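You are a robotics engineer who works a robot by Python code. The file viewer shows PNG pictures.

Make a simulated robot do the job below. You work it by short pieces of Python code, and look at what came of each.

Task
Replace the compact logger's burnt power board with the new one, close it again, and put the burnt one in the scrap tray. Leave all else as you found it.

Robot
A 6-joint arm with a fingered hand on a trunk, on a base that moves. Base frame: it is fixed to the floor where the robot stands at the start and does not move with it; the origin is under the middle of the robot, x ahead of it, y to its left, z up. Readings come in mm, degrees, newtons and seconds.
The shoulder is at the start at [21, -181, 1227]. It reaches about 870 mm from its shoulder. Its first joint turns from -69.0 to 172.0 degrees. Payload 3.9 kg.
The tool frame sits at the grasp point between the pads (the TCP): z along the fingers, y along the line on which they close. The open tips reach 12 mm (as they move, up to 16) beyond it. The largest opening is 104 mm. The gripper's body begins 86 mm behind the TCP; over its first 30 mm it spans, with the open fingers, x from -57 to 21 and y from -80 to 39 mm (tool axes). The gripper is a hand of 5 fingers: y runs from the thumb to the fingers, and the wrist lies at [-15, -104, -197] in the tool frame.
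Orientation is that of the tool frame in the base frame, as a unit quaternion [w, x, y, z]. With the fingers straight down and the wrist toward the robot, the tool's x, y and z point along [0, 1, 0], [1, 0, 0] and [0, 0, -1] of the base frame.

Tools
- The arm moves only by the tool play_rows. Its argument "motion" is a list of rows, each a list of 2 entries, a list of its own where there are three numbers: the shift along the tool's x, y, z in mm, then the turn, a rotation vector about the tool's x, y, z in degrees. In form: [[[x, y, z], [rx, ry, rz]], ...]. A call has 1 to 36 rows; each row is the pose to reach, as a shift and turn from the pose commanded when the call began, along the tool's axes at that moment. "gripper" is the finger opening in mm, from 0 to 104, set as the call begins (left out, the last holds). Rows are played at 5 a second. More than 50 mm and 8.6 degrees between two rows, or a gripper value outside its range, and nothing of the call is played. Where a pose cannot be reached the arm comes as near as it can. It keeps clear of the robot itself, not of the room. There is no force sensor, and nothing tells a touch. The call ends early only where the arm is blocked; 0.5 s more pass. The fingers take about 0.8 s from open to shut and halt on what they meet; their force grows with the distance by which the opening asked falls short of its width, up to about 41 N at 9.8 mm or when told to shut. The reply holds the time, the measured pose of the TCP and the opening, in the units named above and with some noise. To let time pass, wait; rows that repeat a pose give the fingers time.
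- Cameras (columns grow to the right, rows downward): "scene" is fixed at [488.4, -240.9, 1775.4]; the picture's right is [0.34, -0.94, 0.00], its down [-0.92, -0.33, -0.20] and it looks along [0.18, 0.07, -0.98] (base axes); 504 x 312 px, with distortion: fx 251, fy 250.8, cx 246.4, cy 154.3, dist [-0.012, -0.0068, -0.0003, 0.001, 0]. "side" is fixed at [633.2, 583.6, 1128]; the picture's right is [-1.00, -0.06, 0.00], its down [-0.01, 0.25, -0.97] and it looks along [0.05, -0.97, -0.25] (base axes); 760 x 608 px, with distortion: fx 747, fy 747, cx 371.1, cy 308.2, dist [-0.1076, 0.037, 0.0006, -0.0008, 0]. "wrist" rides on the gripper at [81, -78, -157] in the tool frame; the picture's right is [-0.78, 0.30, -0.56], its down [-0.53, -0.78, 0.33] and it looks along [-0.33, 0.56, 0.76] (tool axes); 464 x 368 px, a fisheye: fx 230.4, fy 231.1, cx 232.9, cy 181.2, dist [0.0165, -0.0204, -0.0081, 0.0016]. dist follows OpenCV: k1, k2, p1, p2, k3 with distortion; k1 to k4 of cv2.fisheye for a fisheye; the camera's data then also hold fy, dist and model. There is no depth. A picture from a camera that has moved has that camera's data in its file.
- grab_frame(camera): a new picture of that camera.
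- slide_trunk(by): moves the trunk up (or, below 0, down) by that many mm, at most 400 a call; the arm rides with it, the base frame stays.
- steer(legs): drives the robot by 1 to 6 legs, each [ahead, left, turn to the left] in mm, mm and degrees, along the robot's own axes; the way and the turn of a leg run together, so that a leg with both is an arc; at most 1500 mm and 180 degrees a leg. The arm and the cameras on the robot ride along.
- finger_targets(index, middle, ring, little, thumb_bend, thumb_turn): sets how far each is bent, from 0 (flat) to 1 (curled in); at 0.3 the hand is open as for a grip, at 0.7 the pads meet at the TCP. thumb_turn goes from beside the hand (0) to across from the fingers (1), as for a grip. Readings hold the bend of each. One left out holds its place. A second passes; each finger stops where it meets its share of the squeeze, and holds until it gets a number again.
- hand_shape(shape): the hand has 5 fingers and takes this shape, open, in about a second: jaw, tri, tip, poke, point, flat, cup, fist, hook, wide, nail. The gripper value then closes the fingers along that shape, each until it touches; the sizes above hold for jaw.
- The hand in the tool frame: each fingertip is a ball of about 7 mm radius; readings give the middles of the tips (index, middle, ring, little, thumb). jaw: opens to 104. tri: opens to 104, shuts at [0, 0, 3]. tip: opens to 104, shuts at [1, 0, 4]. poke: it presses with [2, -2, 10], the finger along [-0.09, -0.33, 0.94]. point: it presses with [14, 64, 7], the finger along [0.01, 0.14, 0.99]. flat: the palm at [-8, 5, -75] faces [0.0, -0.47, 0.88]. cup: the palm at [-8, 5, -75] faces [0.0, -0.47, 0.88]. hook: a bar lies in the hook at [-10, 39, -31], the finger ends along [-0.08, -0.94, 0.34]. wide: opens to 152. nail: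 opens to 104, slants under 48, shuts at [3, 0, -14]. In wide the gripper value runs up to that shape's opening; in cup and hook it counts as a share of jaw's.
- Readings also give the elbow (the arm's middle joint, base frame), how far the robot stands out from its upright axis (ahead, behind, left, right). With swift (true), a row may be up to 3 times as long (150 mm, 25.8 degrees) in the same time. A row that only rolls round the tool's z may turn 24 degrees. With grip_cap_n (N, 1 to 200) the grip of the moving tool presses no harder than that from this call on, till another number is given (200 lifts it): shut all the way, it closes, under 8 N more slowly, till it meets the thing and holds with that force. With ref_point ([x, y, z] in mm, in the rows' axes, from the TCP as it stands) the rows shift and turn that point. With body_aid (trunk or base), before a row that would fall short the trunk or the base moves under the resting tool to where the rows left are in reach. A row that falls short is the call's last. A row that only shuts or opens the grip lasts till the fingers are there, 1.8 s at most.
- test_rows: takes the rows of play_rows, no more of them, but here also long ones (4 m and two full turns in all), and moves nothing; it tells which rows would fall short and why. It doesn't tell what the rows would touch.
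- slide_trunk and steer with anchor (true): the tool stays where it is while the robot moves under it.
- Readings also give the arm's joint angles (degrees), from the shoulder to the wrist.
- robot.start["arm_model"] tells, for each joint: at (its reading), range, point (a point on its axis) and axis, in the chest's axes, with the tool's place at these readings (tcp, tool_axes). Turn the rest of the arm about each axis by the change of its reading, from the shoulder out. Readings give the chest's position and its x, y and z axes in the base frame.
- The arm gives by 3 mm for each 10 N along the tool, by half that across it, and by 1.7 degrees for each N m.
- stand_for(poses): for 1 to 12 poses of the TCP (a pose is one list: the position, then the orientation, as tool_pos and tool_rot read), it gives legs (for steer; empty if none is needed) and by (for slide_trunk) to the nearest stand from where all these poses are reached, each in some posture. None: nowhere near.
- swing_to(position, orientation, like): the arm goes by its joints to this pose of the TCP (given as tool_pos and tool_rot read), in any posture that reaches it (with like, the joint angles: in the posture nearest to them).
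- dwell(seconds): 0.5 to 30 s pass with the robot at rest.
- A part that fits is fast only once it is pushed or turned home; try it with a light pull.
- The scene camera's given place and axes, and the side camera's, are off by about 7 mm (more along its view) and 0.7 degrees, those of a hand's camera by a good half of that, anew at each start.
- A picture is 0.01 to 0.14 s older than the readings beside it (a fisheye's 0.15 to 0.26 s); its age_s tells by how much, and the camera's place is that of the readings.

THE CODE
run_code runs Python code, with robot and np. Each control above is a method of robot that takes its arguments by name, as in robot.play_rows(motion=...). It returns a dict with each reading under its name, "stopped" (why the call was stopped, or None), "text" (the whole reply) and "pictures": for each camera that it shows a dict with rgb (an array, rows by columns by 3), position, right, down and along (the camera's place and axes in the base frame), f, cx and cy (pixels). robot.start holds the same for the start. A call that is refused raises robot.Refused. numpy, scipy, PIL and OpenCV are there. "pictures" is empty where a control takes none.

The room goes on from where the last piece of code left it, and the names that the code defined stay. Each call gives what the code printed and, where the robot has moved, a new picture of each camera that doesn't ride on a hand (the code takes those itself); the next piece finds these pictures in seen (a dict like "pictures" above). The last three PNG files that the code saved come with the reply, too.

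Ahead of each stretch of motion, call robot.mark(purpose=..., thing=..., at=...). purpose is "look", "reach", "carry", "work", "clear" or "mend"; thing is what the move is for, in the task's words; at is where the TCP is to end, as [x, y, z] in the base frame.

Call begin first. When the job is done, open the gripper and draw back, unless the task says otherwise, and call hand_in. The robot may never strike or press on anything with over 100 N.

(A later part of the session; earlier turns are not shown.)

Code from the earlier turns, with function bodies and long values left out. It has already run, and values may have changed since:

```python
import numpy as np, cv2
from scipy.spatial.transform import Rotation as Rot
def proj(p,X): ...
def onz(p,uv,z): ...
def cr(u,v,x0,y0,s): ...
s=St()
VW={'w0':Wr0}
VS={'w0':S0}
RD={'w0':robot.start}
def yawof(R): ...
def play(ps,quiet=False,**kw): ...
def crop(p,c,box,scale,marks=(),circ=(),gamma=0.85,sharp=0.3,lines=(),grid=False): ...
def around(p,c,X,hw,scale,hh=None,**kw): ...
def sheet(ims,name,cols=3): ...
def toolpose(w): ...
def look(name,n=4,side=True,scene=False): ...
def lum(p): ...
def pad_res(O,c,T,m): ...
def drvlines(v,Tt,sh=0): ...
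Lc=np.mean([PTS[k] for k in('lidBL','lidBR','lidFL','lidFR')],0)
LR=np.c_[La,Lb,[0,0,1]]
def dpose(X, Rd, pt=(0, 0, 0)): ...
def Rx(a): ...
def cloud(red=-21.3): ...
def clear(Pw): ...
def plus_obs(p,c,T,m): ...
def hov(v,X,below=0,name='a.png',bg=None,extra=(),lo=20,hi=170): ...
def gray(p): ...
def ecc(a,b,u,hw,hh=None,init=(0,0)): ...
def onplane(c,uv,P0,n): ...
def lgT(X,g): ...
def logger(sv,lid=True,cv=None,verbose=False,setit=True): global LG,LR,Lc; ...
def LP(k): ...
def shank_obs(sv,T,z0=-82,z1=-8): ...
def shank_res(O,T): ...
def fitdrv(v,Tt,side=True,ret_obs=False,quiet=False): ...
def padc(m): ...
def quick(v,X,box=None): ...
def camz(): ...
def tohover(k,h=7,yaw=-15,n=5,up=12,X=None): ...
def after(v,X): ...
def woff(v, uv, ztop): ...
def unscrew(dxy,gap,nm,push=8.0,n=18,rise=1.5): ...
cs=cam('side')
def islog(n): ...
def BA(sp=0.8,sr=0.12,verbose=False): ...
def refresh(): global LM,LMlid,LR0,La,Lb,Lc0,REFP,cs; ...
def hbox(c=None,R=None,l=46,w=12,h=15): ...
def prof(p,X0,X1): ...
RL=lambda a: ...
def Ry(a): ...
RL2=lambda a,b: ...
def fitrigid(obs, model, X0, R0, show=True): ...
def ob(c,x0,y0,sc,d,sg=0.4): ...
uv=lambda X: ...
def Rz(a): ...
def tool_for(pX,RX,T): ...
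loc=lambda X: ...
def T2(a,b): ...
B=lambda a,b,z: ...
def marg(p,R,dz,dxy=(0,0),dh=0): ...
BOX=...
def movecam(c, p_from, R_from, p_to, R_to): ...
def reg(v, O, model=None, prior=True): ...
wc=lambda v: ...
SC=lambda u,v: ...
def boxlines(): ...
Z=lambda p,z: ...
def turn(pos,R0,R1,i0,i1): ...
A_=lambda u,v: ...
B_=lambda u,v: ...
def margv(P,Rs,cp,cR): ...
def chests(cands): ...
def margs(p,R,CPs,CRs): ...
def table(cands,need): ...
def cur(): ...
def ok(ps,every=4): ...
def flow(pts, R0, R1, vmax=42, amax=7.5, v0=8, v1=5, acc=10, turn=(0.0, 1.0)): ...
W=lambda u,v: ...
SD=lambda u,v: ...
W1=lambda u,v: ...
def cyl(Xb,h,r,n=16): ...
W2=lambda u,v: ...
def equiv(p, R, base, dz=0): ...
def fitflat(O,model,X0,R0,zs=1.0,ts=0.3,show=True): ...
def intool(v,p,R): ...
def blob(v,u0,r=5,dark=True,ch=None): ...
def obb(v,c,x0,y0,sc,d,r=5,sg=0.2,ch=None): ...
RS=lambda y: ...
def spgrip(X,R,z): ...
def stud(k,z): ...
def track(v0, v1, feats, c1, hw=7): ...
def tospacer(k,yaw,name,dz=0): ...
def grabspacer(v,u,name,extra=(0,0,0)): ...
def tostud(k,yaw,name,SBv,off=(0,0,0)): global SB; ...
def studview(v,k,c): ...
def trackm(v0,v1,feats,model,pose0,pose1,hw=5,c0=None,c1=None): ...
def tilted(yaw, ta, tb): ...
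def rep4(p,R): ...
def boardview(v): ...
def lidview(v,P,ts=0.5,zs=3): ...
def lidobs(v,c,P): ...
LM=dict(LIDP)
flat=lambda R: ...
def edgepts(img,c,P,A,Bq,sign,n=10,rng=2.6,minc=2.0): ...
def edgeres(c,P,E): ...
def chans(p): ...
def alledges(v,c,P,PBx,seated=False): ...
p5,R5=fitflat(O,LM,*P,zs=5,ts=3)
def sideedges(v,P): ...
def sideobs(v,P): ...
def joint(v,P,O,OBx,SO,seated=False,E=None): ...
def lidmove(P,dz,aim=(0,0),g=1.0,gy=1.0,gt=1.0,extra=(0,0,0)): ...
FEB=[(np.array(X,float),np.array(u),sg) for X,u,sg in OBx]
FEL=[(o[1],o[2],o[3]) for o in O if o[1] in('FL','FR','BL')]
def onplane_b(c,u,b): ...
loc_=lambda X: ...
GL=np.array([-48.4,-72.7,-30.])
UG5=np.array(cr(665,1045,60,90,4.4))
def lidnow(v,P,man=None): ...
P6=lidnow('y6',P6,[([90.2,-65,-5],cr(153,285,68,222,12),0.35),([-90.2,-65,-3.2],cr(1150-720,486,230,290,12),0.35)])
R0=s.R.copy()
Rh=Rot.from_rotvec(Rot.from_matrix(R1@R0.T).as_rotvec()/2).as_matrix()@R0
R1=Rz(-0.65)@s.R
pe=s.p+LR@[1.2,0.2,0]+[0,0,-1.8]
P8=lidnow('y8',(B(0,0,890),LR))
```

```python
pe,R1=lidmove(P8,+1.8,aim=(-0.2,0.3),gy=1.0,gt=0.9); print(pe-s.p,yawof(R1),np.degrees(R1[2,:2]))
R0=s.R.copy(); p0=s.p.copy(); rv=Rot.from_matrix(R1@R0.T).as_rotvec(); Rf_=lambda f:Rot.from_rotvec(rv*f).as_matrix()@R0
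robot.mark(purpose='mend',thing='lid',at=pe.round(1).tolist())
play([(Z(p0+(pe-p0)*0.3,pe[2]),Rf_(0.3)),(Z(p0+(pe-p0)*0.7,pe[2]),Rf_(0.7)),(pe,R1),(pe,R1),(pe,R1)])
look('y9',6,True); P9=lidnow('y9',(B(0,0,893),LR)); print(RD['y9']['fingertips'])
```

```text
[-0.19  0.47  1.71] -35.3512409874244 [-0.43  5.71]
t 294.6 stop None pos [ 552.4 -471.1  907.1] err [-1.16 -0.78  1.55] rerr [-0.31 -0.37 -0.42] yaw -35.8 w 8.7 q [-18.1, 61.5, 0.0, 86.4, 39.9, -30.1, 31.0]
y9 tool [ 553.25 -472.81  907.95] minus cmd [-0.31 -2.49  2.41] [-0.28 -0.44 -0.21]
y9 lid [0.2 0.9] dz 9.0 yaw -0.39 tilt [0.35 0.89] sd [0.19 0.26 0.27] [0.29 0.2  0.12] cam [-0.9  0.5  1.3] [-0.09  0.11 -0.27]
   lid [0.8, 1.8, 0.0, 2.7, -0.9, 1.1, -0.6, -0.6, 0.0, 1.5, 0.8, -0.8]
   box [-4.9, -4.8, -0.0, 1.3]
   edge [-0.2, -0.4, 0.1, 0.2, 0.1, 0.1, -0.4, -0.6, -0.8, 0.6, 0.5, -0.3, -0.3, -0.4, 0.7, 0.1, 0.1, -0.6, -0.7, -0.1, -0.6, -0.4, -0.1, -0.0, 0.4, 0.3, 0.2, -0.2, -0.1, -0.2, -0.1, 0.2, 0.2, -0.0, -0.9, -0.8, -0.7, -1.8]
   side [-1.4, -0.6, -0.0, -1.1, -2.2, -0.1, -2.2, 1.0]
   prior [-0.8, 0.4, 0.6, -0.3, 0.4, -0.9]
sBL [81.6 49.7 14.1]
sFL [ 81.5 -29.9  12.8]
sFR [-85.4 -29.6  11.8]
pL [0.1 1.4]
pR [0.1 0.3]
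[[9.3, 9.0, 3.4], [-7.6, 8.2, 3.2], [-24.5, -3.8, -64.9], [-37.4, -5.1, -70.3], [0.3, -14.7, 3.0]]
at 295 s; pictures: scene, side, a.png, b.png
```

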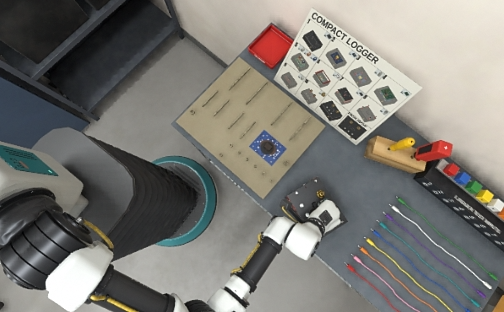

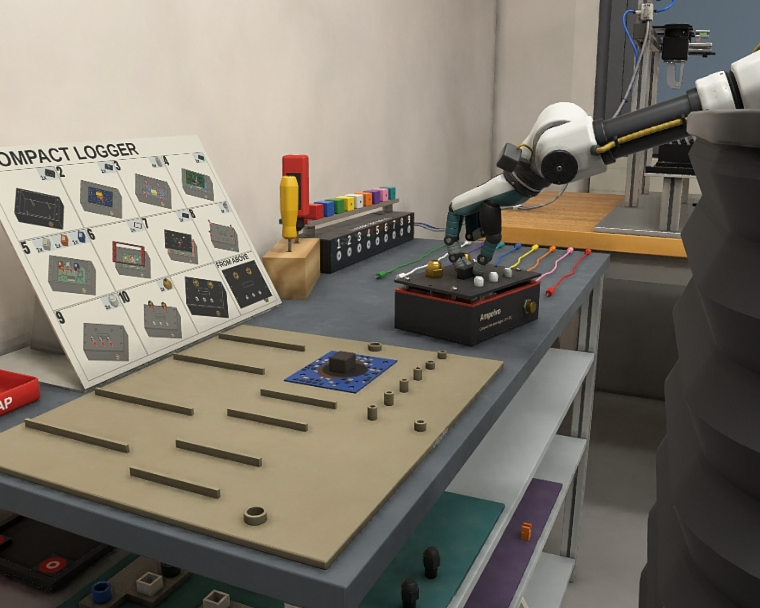

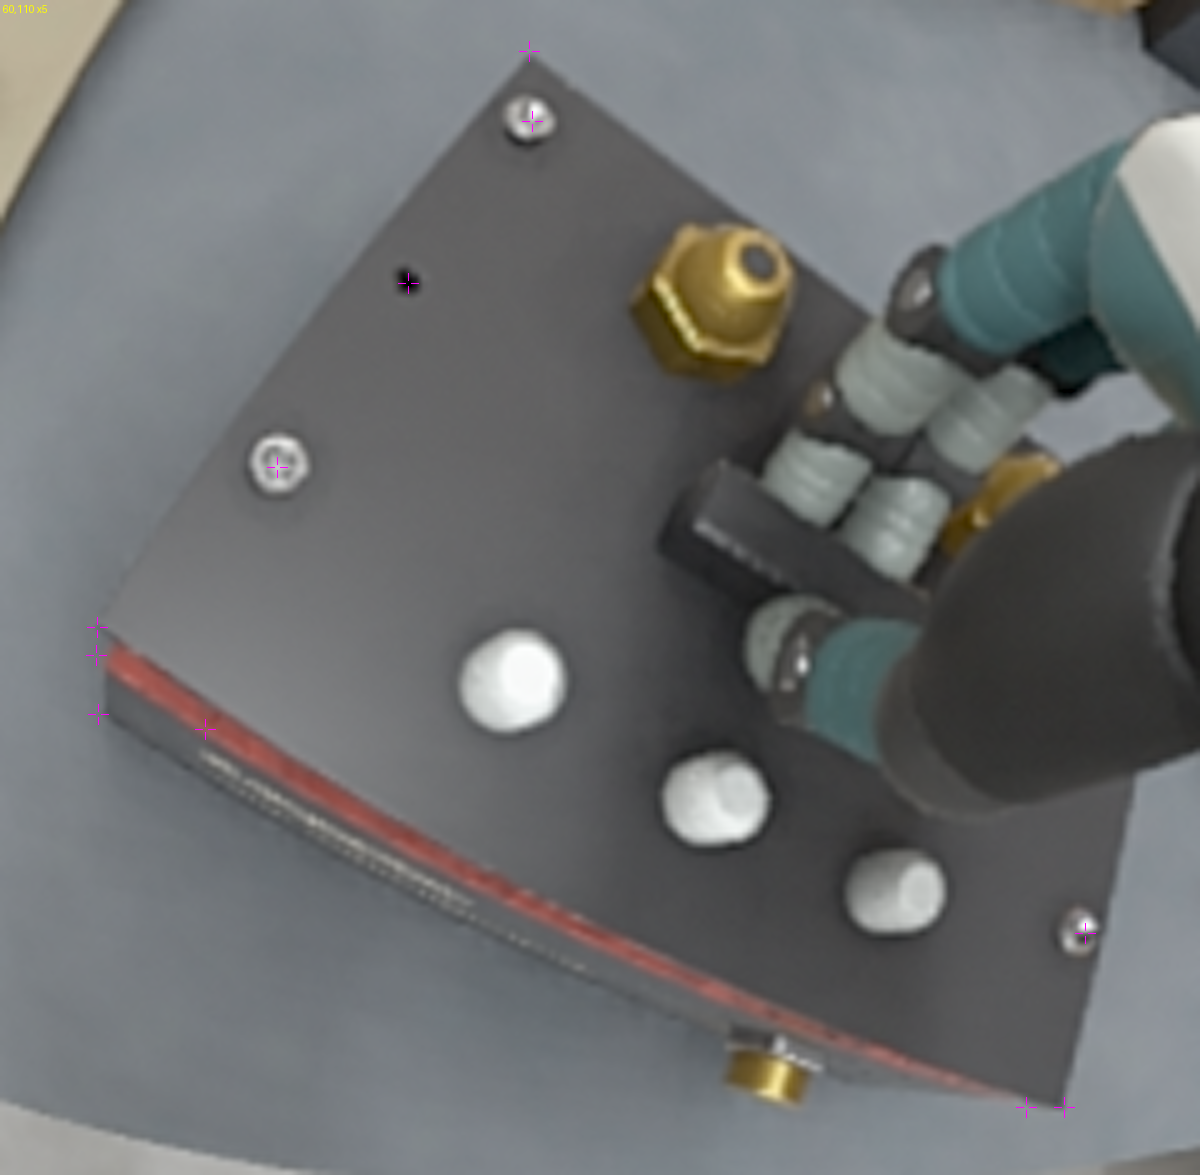

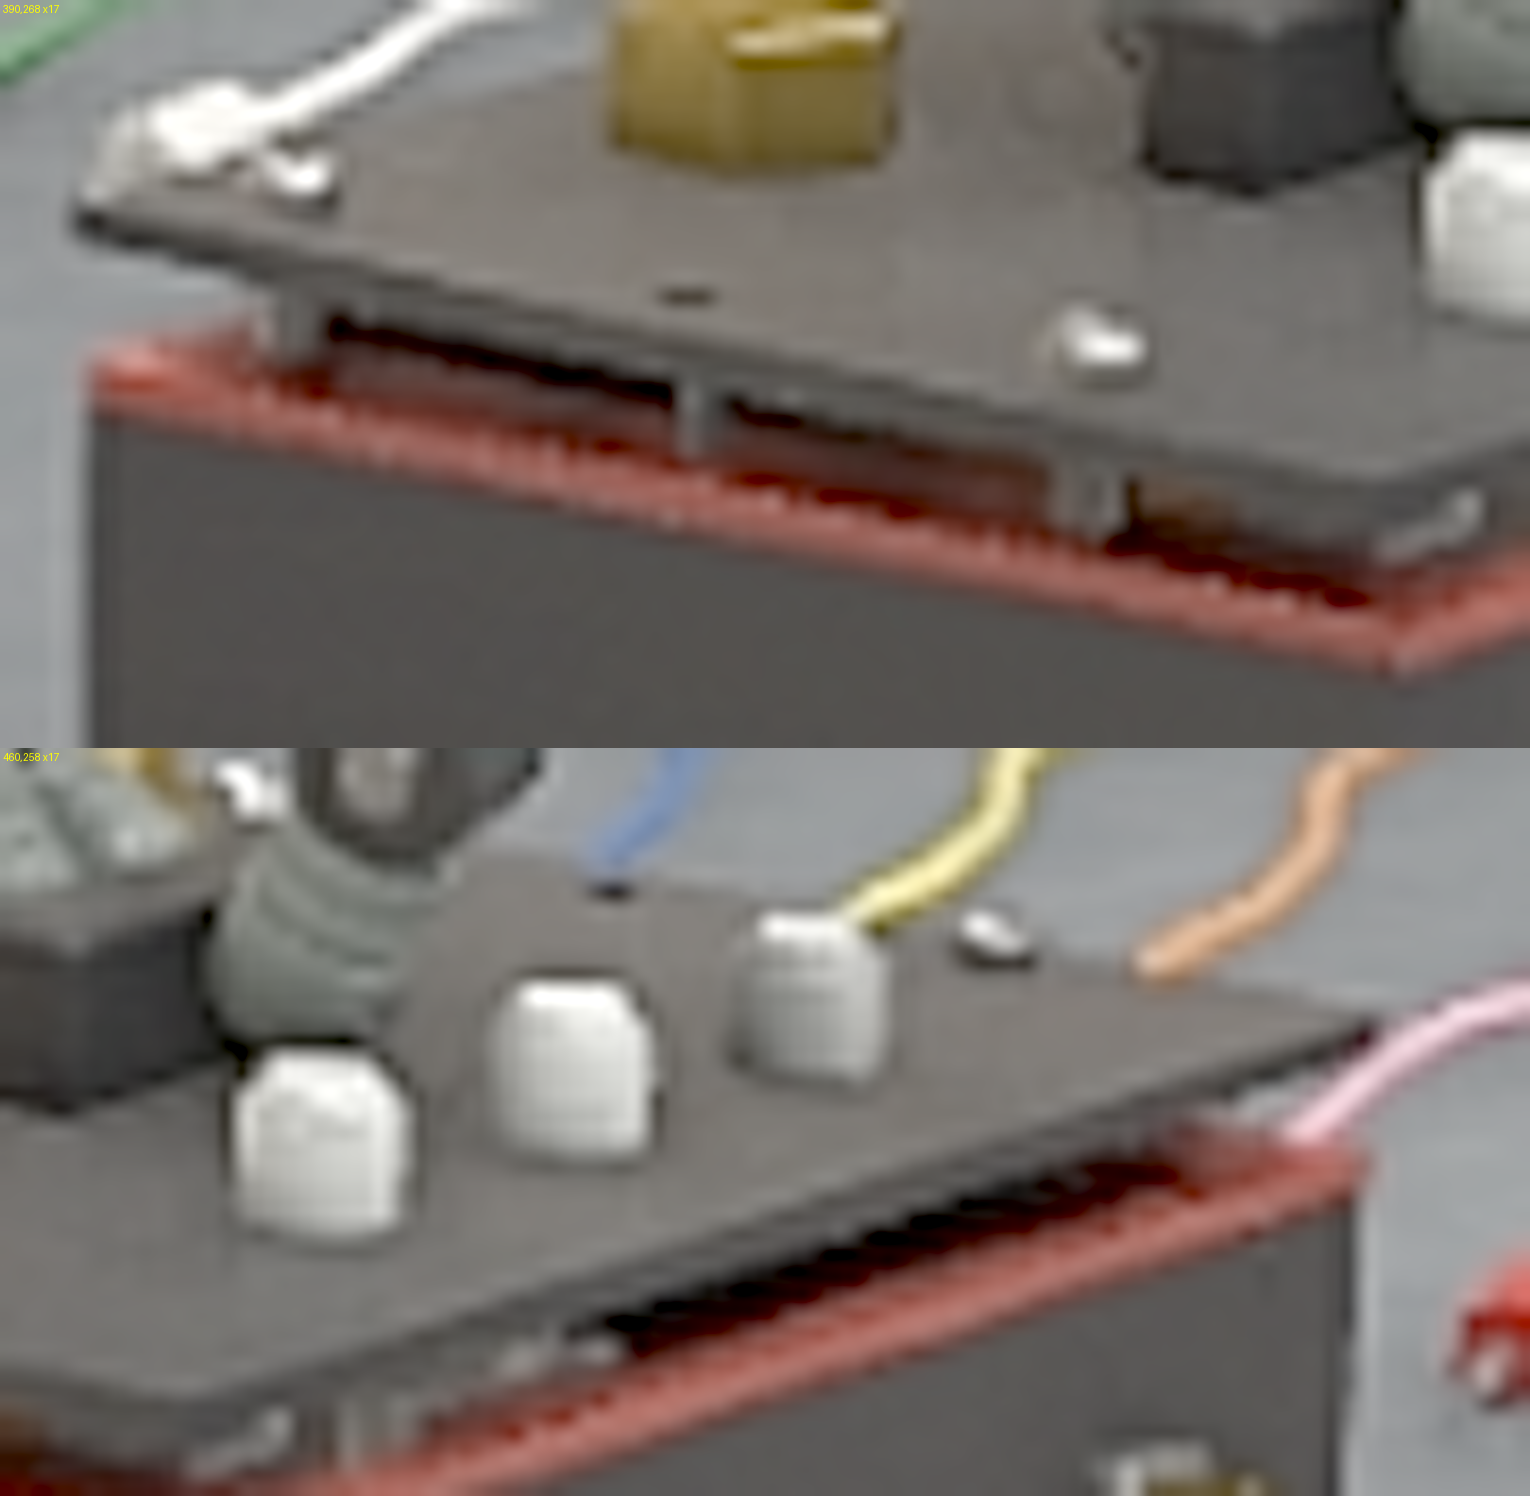

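```python
R1=Rz(0.7)@s.R; pe=s.p+LR@[-0.3,-0.4,0]+[0,0,-2.6]
robot.mark(purpose='carry',thing='lid',at=(pe-[0,0,7]).round(1).tolist())
play([(pe+[0,0,2.6],R1),(pe+[0,0,2.2],R1),(pe+[0,0,1],R1),(pe,R1),(pe,R1)])
look('y10',6,True); P10=lidnow('y10',(B(0,0,890),LR)); print(RD['y10']['fingertips'])
```

```text
t 295.8 stop None pos [ 552.1 -470.5  903. ] err [-0.96 -0.19  0.05] rerr [-0.04 -0.19 -0.19] yaw -34.8 w 8.8 q [-17.4, 60.8, 0.0, 85.9, 41.3, -30.3, 28.3]
y10 tool [ 552.13 -471.41  903.51] minus cmd [-0.93 -1.1   0.56] [-0.16 -0.06 -0.13]
y10 lid [-1.2  1. ] dz 4.7 yaw 0.17 tilt [-0.21 -0.02] sd [0.19 0.27 0.36] [0.34 0.25 0.11] cam [-1.4  2.8  1.1] [-0.05 -0.09 -0.15]
   lid [2.1, 1.7, 1.1, 2.6, -0.6, -1.4, -0.6, -1.6, -0.7, -0.5, 1.1, -0.3]
   box [-8.8, -5.1, 0.2, 0.5]
   edge [-0.2, -0.2, -0.2, 0.1, 0.2, 0.4, -0.6, -0.9, -1.3, 0.6, 0.4, -0.2, 0.1, 0.2, 1.0, 1.6, 0.5, 1.2, 0.5, -0.6, -0.1, 0.2, 0.0, -0.4, 0.2, 0.2, 0.0, 0.0, 0.1, -0.3, -0.4, 0.1, 0.0, -0.0, -0.6, -0.0, -0.6, -1.2]
   side [-2.8, -4.9, -0.0, -2.1, -2.2, 0.2, -3.4, 3.9]
   prior [-1.2, 2.4, 0.5, -0.2, -0.3, -0.5]
sBL [81.1 48.4  8.2]
sFL [ 79.7 -31.8   8.2]
sFR [-86.9 -29.9   8.8]
pL [-1.1  0.7]
pR [-1.1  1.2]
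[[7.6, 8.0, 2.8], [-8.0, 6.9, 3.0], [-24.5, -3.8, -64.9], [-37.4, -5.1, -70.3], [-0.2, -13.5, 2.8]]
at 296 s; pictures: scene, side, a.png, b.png
```

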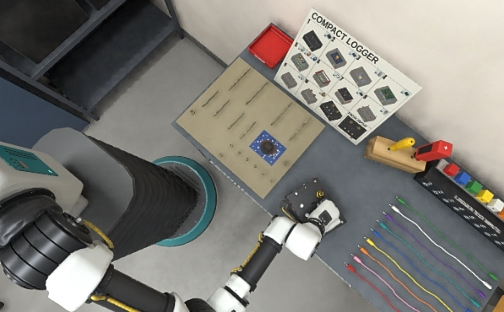

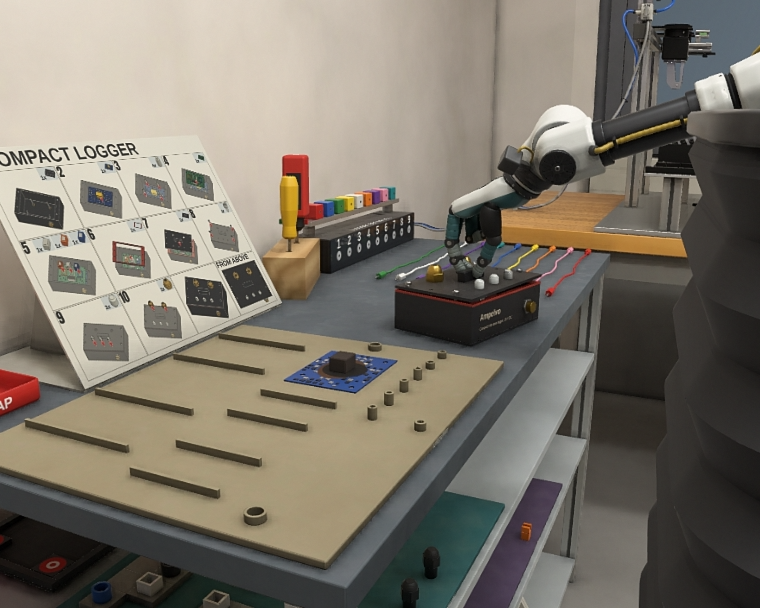

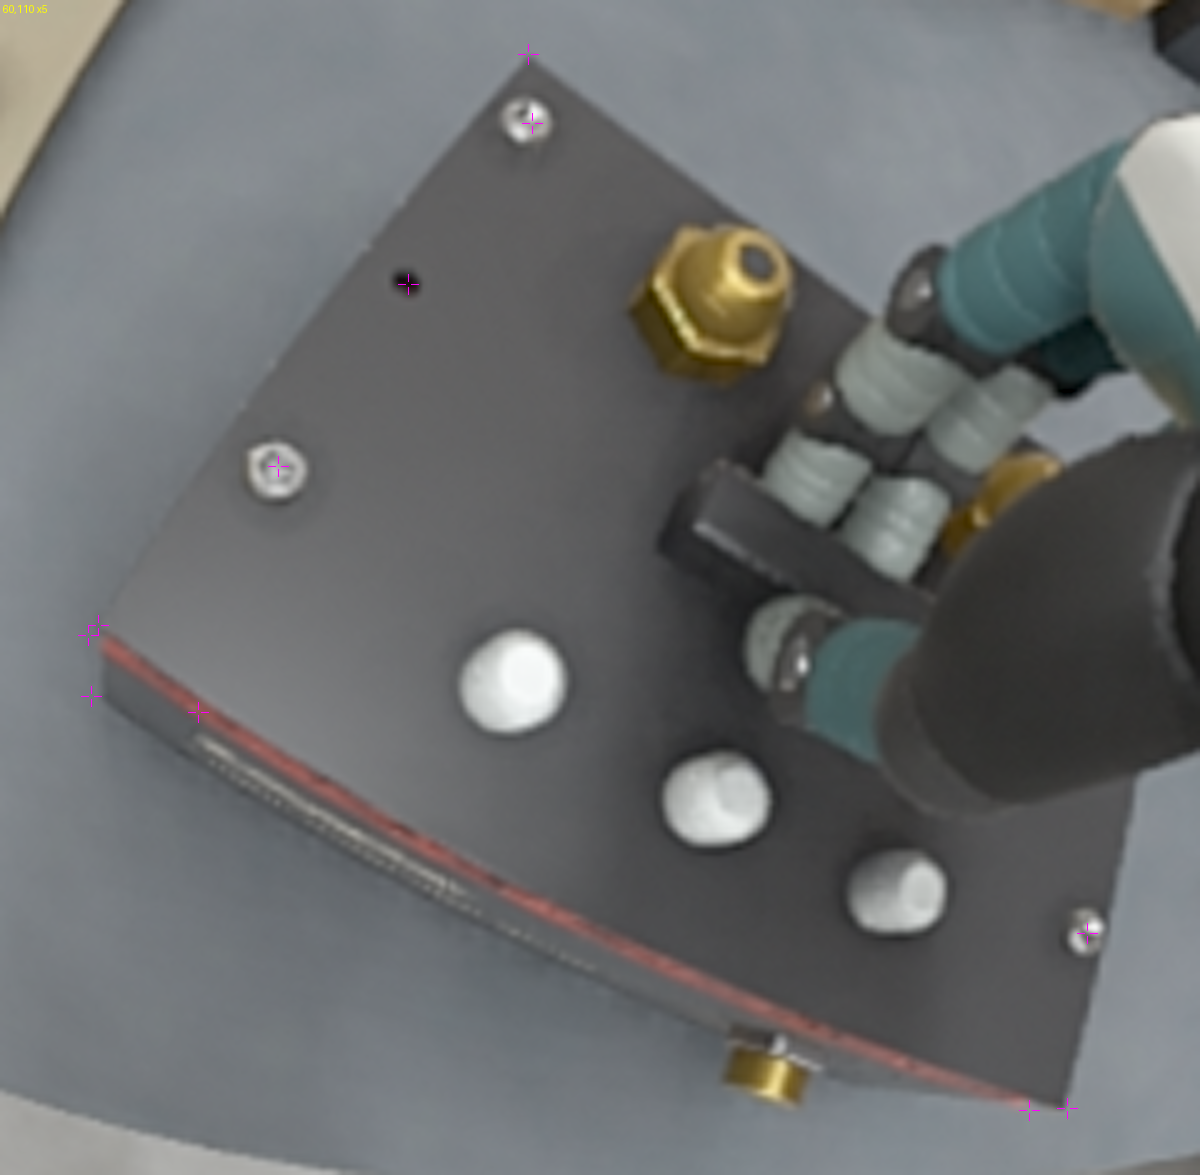

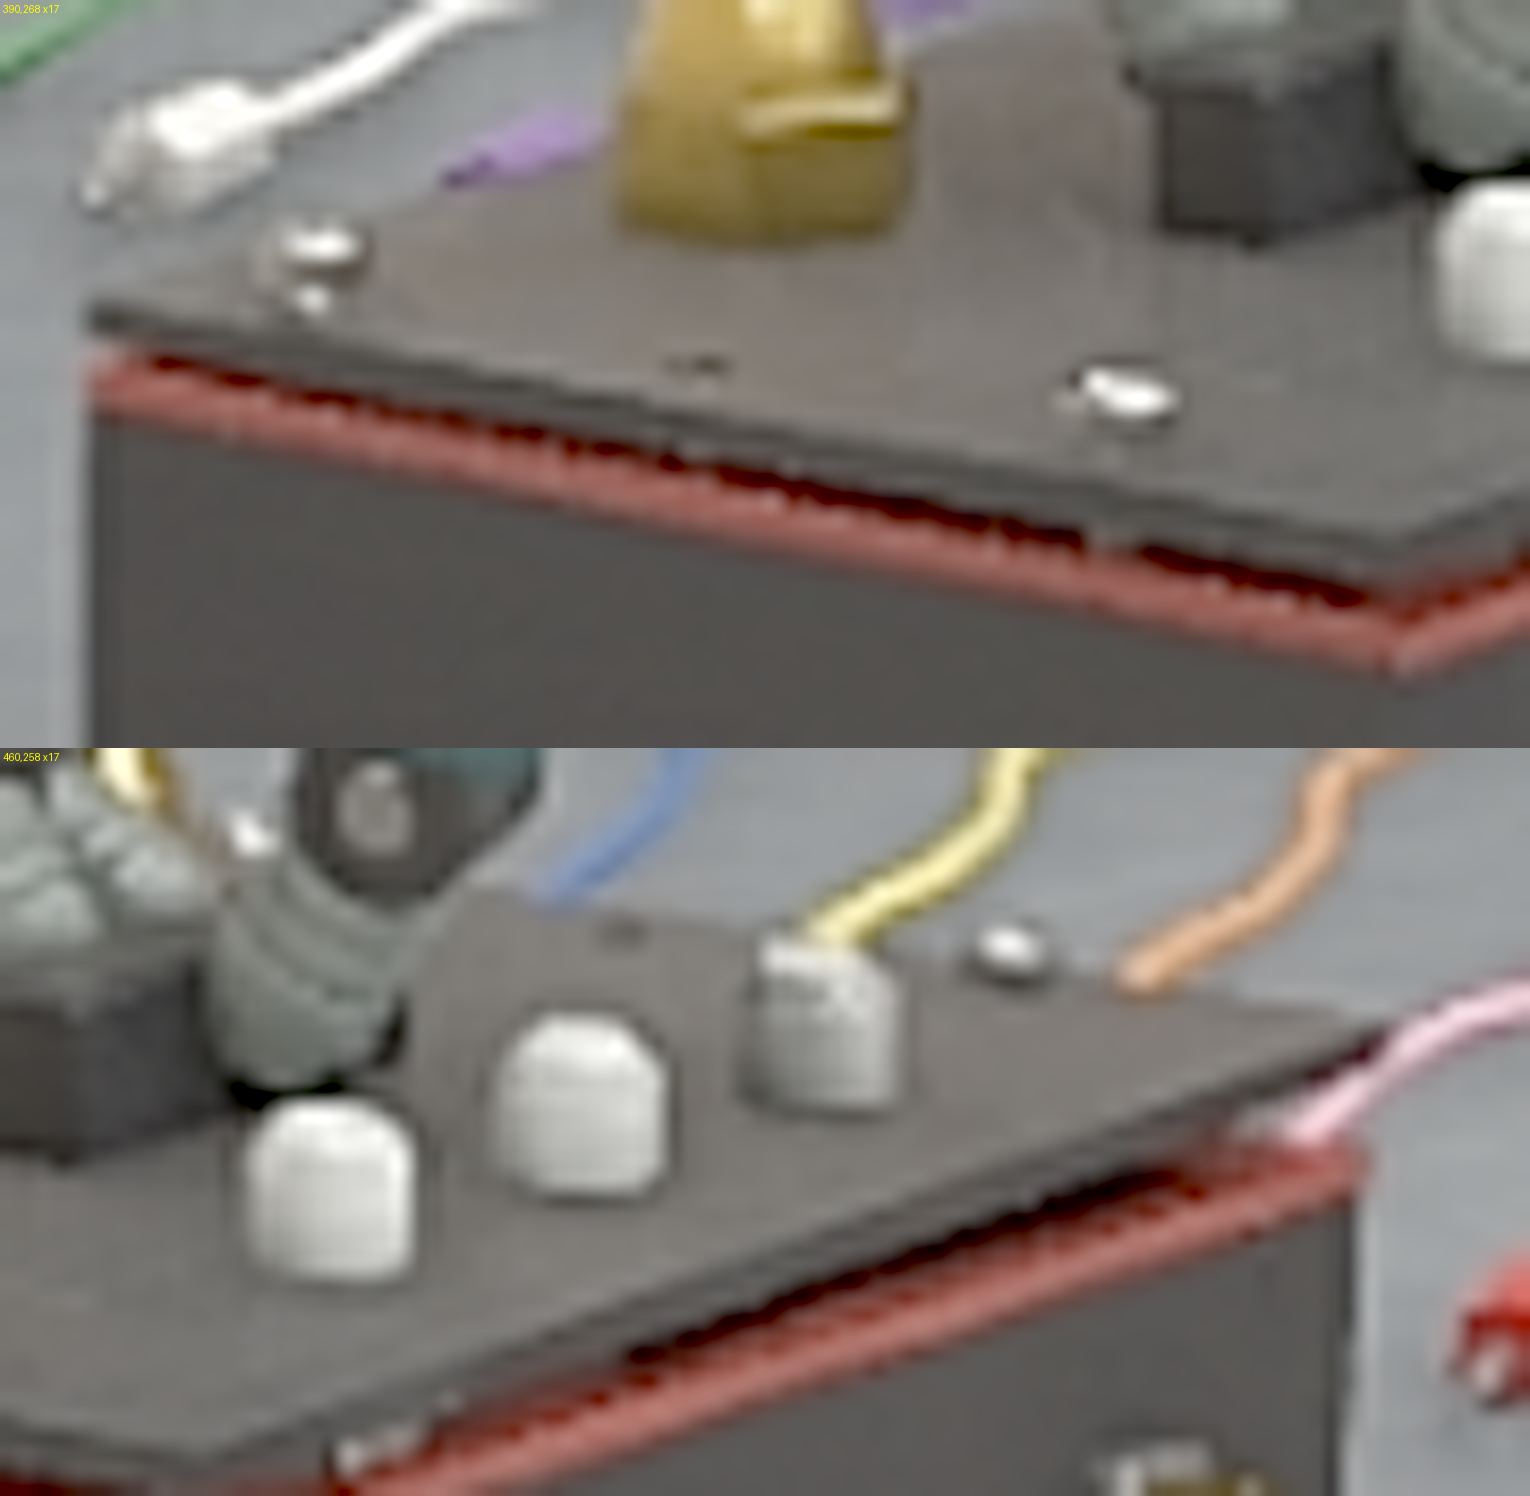

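```python
dR=Rz(0.55)@Rot.from_rotvec(np.radians(-0.7)*LR[:,1]*np.sign(np.cross(LR[:,1],-LR[:,0])[2])).as_matrix()
print('right end dz',(dR@(-81*LR[:,0]))[2],'front dz',(dR@(-65*LR[:,1]))[2])
R1=dR@s.R; pe=s.p+LR@[0.3,0.9,0]+[0,0,-3.0]
assert (dR@(-81*LR[:,0]))[2]<0
play([(pe+[0,0,3],Rz(0.55)@s.R),(pe+[0,0,3],Rz(0.55)@s.R),(pe+[0,0,1.5],R1),(pe,R1),(pe,R1),(pe,R1)])
look('y11',6,True); P11=lidnow('y11',(B(0,0,885),LR)); print(RD['y11']['fingertips'])
```

```text
right end dz -0.9895770676550207 front dz -6.933763115888113e-17
t 297.6 stop None pos [ 553.6 -471.6  900.9] err [-0.36 -0.97  0.95] rerr [-0.3  -0.09 -0.11] yaw -34.3 w 8.5 q [-16.5, 60.2, 0.0, 85.0, 43.1, -30.1, 25.7]
y11 tool [ 554.13 -470.97  901.08] minus cmd [ 0.18 -0.35  1.13] [-0.32 -0.18 -0.07]
y11 lid [-0.9  1.3] dz 0.7 yaw 0.19 tilt [ 0.12 -0.38] sd [0.26 0.36 0.31] [0.42 0.25 0.14] cam [0.  2.9 1.5] [-0.31  0.25 -0.03]
   lid [6.0, 0.8, 1.3, 2.7, -0.9, -2.5, -1.0, -3.2, -0.0, -0.0, 0.5, -2.4, 1.4, -0.2]
   box [-7.9, -6.0, -0.4, 1.3]
   edge [-0.3, -0.2, -0.0, -0.1, 0.1, 0.3, -0.3, -0.6, -0.8, 0.8, 0.7, 0.5, 0.3, 0.2, 2.0, 2.1, 1.4, 1.3, 0.4, 0.0, 0.2, 0.1, -0.3, 0.1, 0.5, 0.0, -0.4, 0.1, -0.1, -0.1, -0.2, -0.1, 0.0, -0.6, -0.5, -0.2, -0.8, -1.9]
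   side [-2.2, -0.5, -2.0, -1.6, -1.9, -0.2, -1.8, 2.1]
   prior [0.0, 2.4, 0.8, -1.0, 0.8, -0.1]
sBL [80.8 50.6  4.3]
sFL [ 80.2 -30.3   4.8]
sFR [-87.4 -30.1   4.5]
pL [-0.8  1.1]
pR [-0.8  1.6]
[[8.1, 9.5, 3.2], [-8.0, 6.9, 3.0], [-24.5, -3.8, -64.9], [-37.4, -5.1, -70.3], [-0.2, -13.5, 2.8]]
at 298 s; pictures: scene, side, a.png, b.png
```

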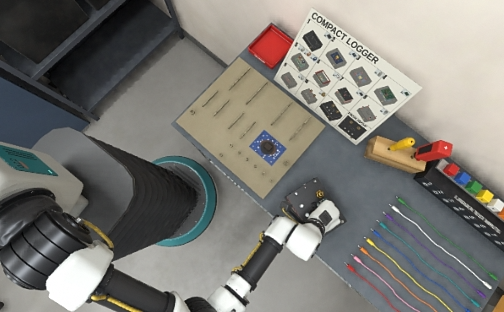

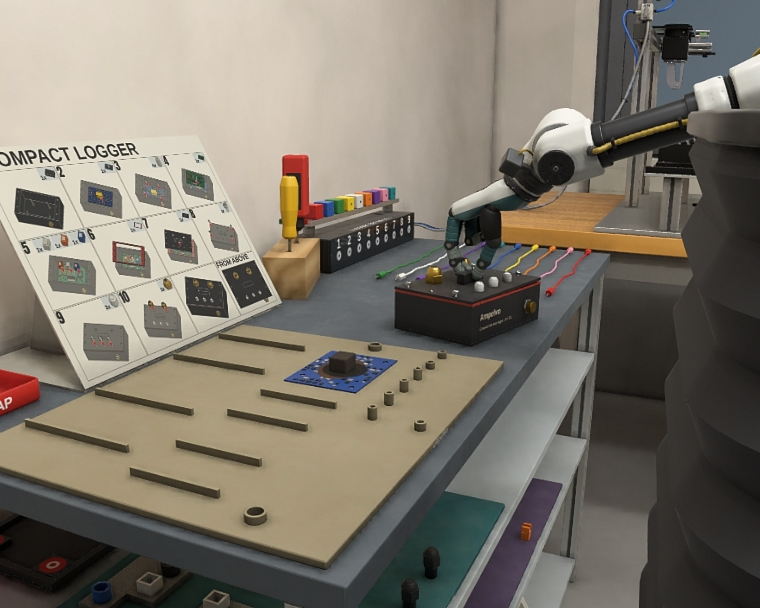

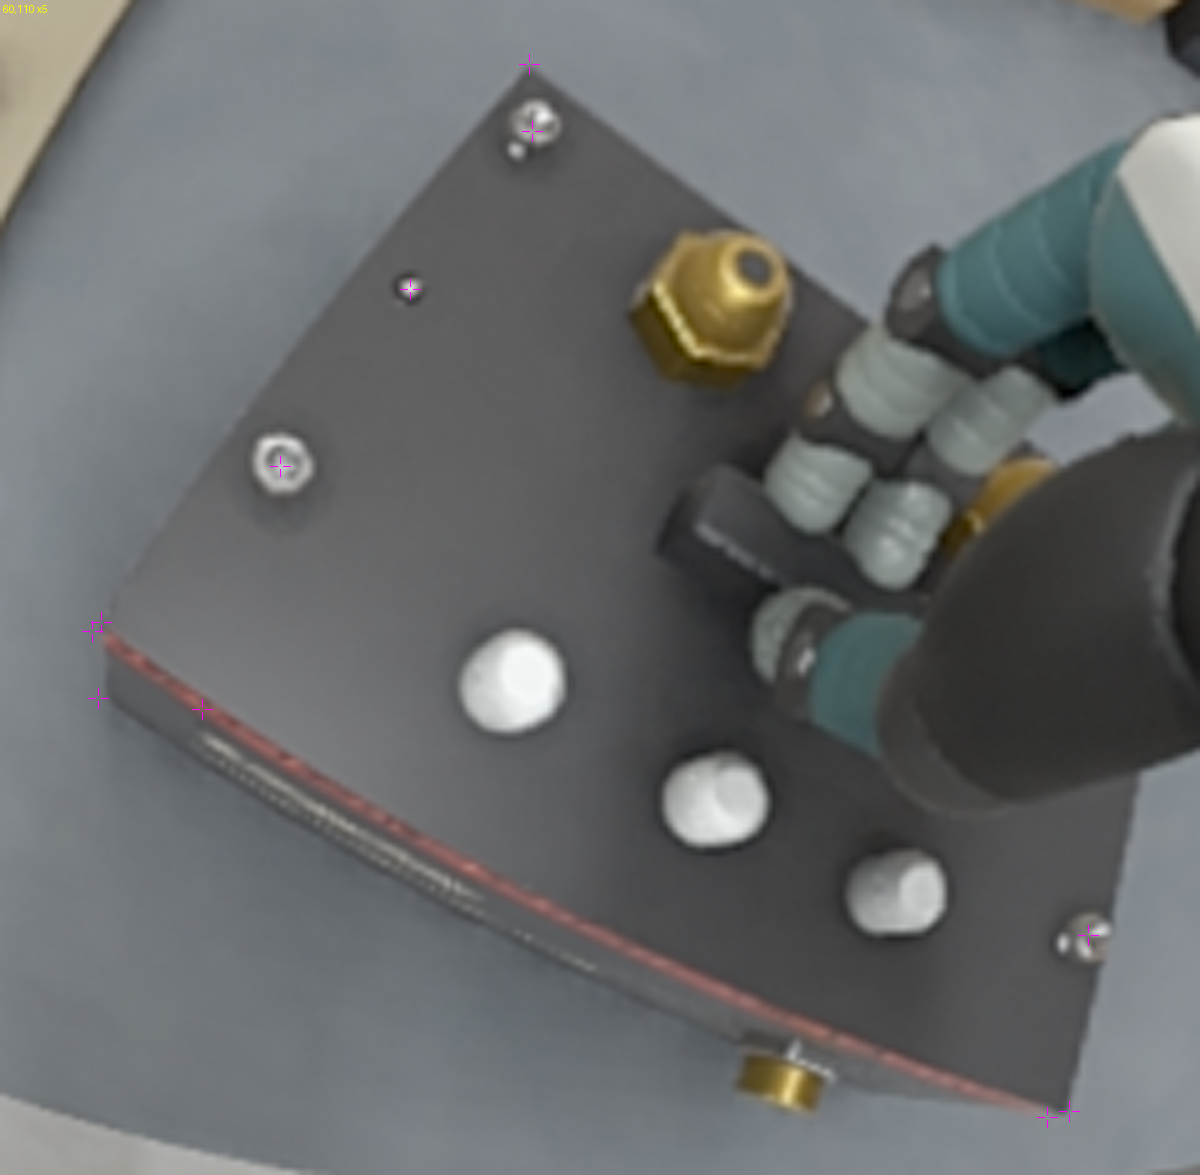

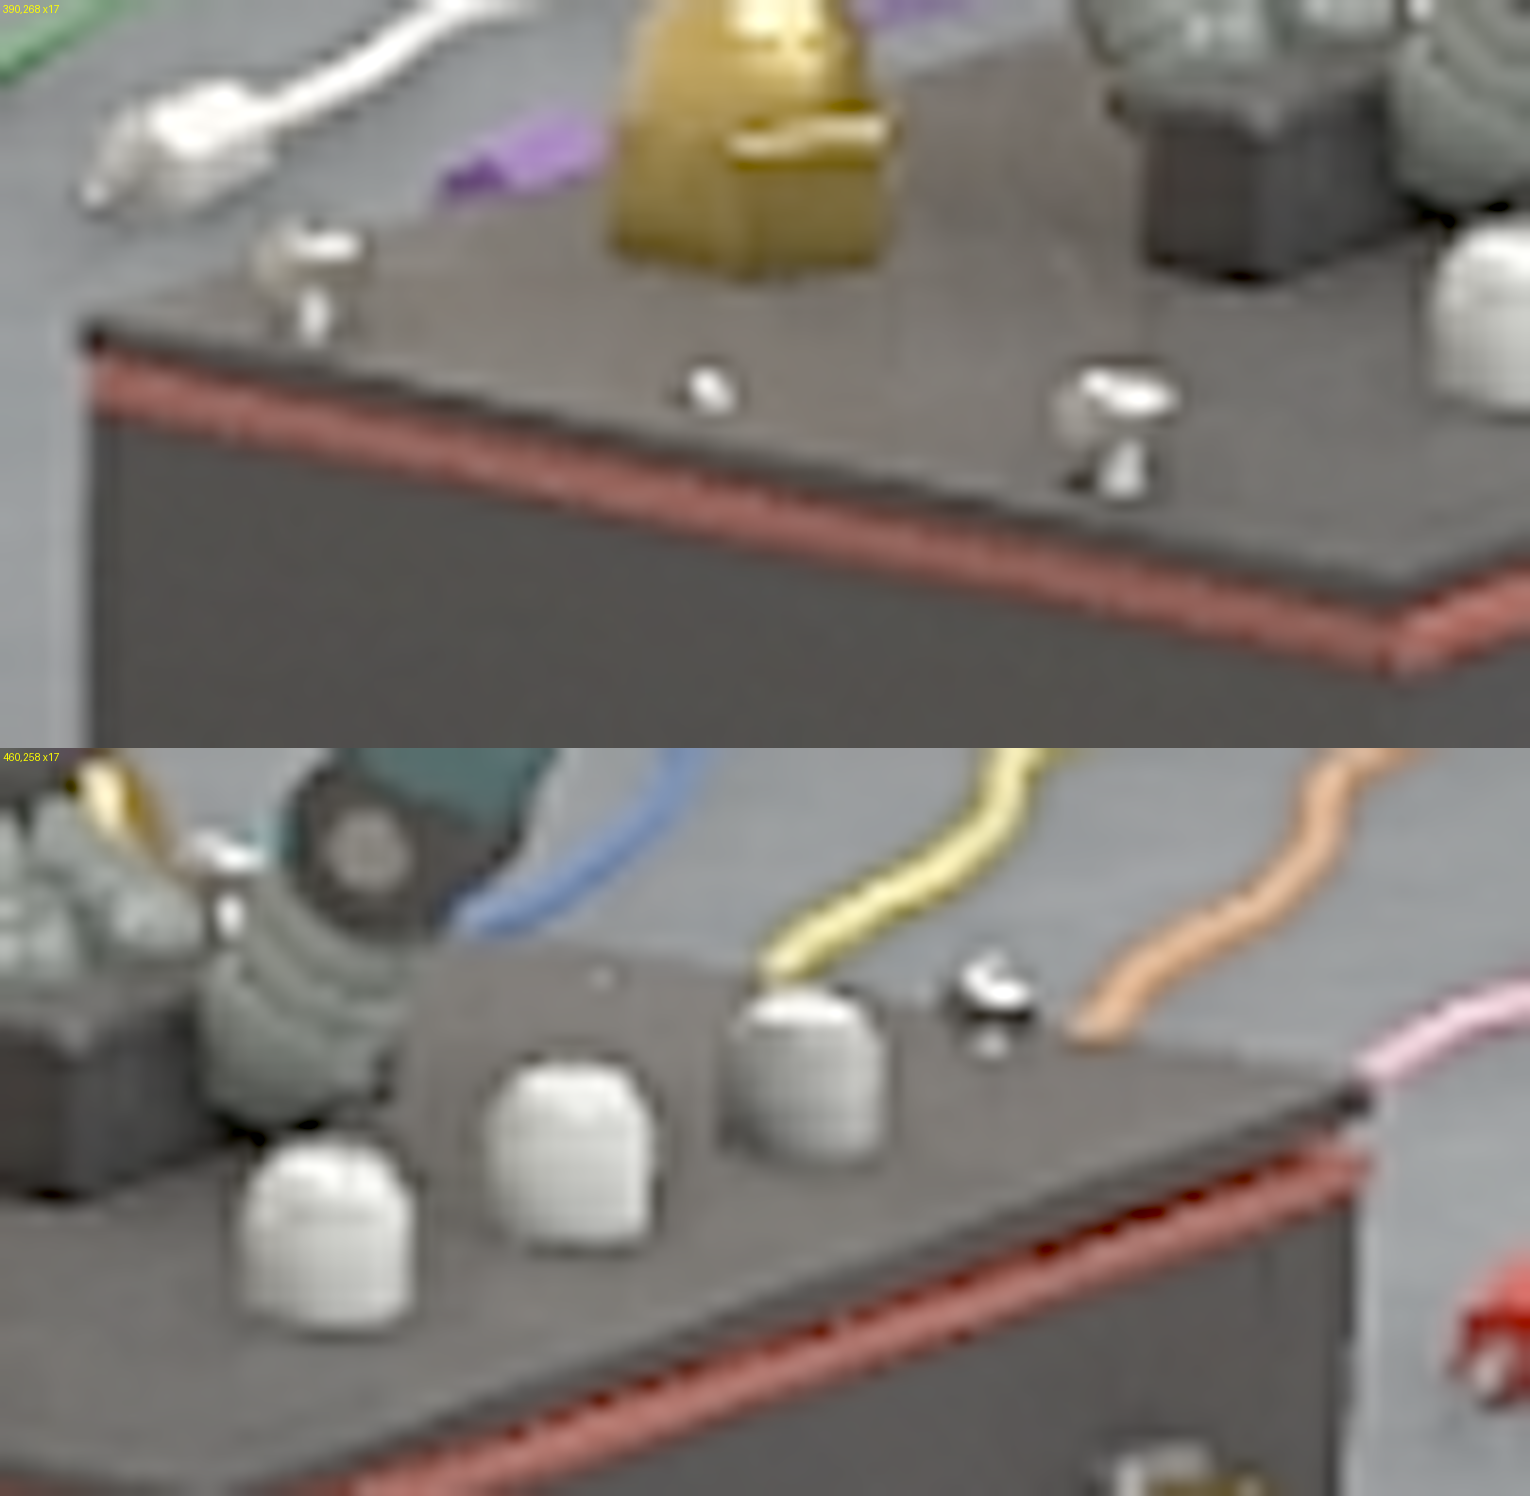

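```python
R=s.R.copy(); p0=s.p.copy()
play([(p0+[0,0,-1.5],R),(p0+[0,0,-3],R),(p0+[0,0,-3],R)])
robot.mark(purpose='clear',thing='lid',at=Z(p0,935).round(1).tolist())
play([(p0+[0,0,z],R) for z in(-3,-2,4,16,30,35,35)],gripper=28)
look('y12',6,True,True)
sheet([around(VS[k],cs,Lc+[0,0,0],82,10,32,gamma=0.6) for k in ['l1','y12']],'b.png',1)
sheet([crop(VW[k],None,(70,110,300,345),4,gamma=0.7) for k in ['l1','y12']],'a.png',2)
```

```text
t 298.2 stop None pos [ 554.8 -472.1  899.2] err [ 0.84 -1.47  2.25] rerr [-0.4  -0.14 -0.11] yaw -34.3 w 8.1 q [-16.1, 59.8, 0.0, 84.8, 43.0, -30.2, 25.3]
t 300.4 stop None pos [ 555.  -471.8  935.4] err [ 1.04 -1.17  0.45] rerr [-0.4  -0.14 -0.11] yaw -34.3 w 28.8 q [-23.9, 69.3, 0.0, 89.8, 42.1, -26.9, 37.6]
y12 tool [ 555.75 -471.61  935.05] minus cmd [ 1.79 -0.99  0.11] [-0.25 -0.24 -0.14]
crop 387 250 10
crop 387 250 10
at 300 s; pictures: scene, side, b.png, a.png
```

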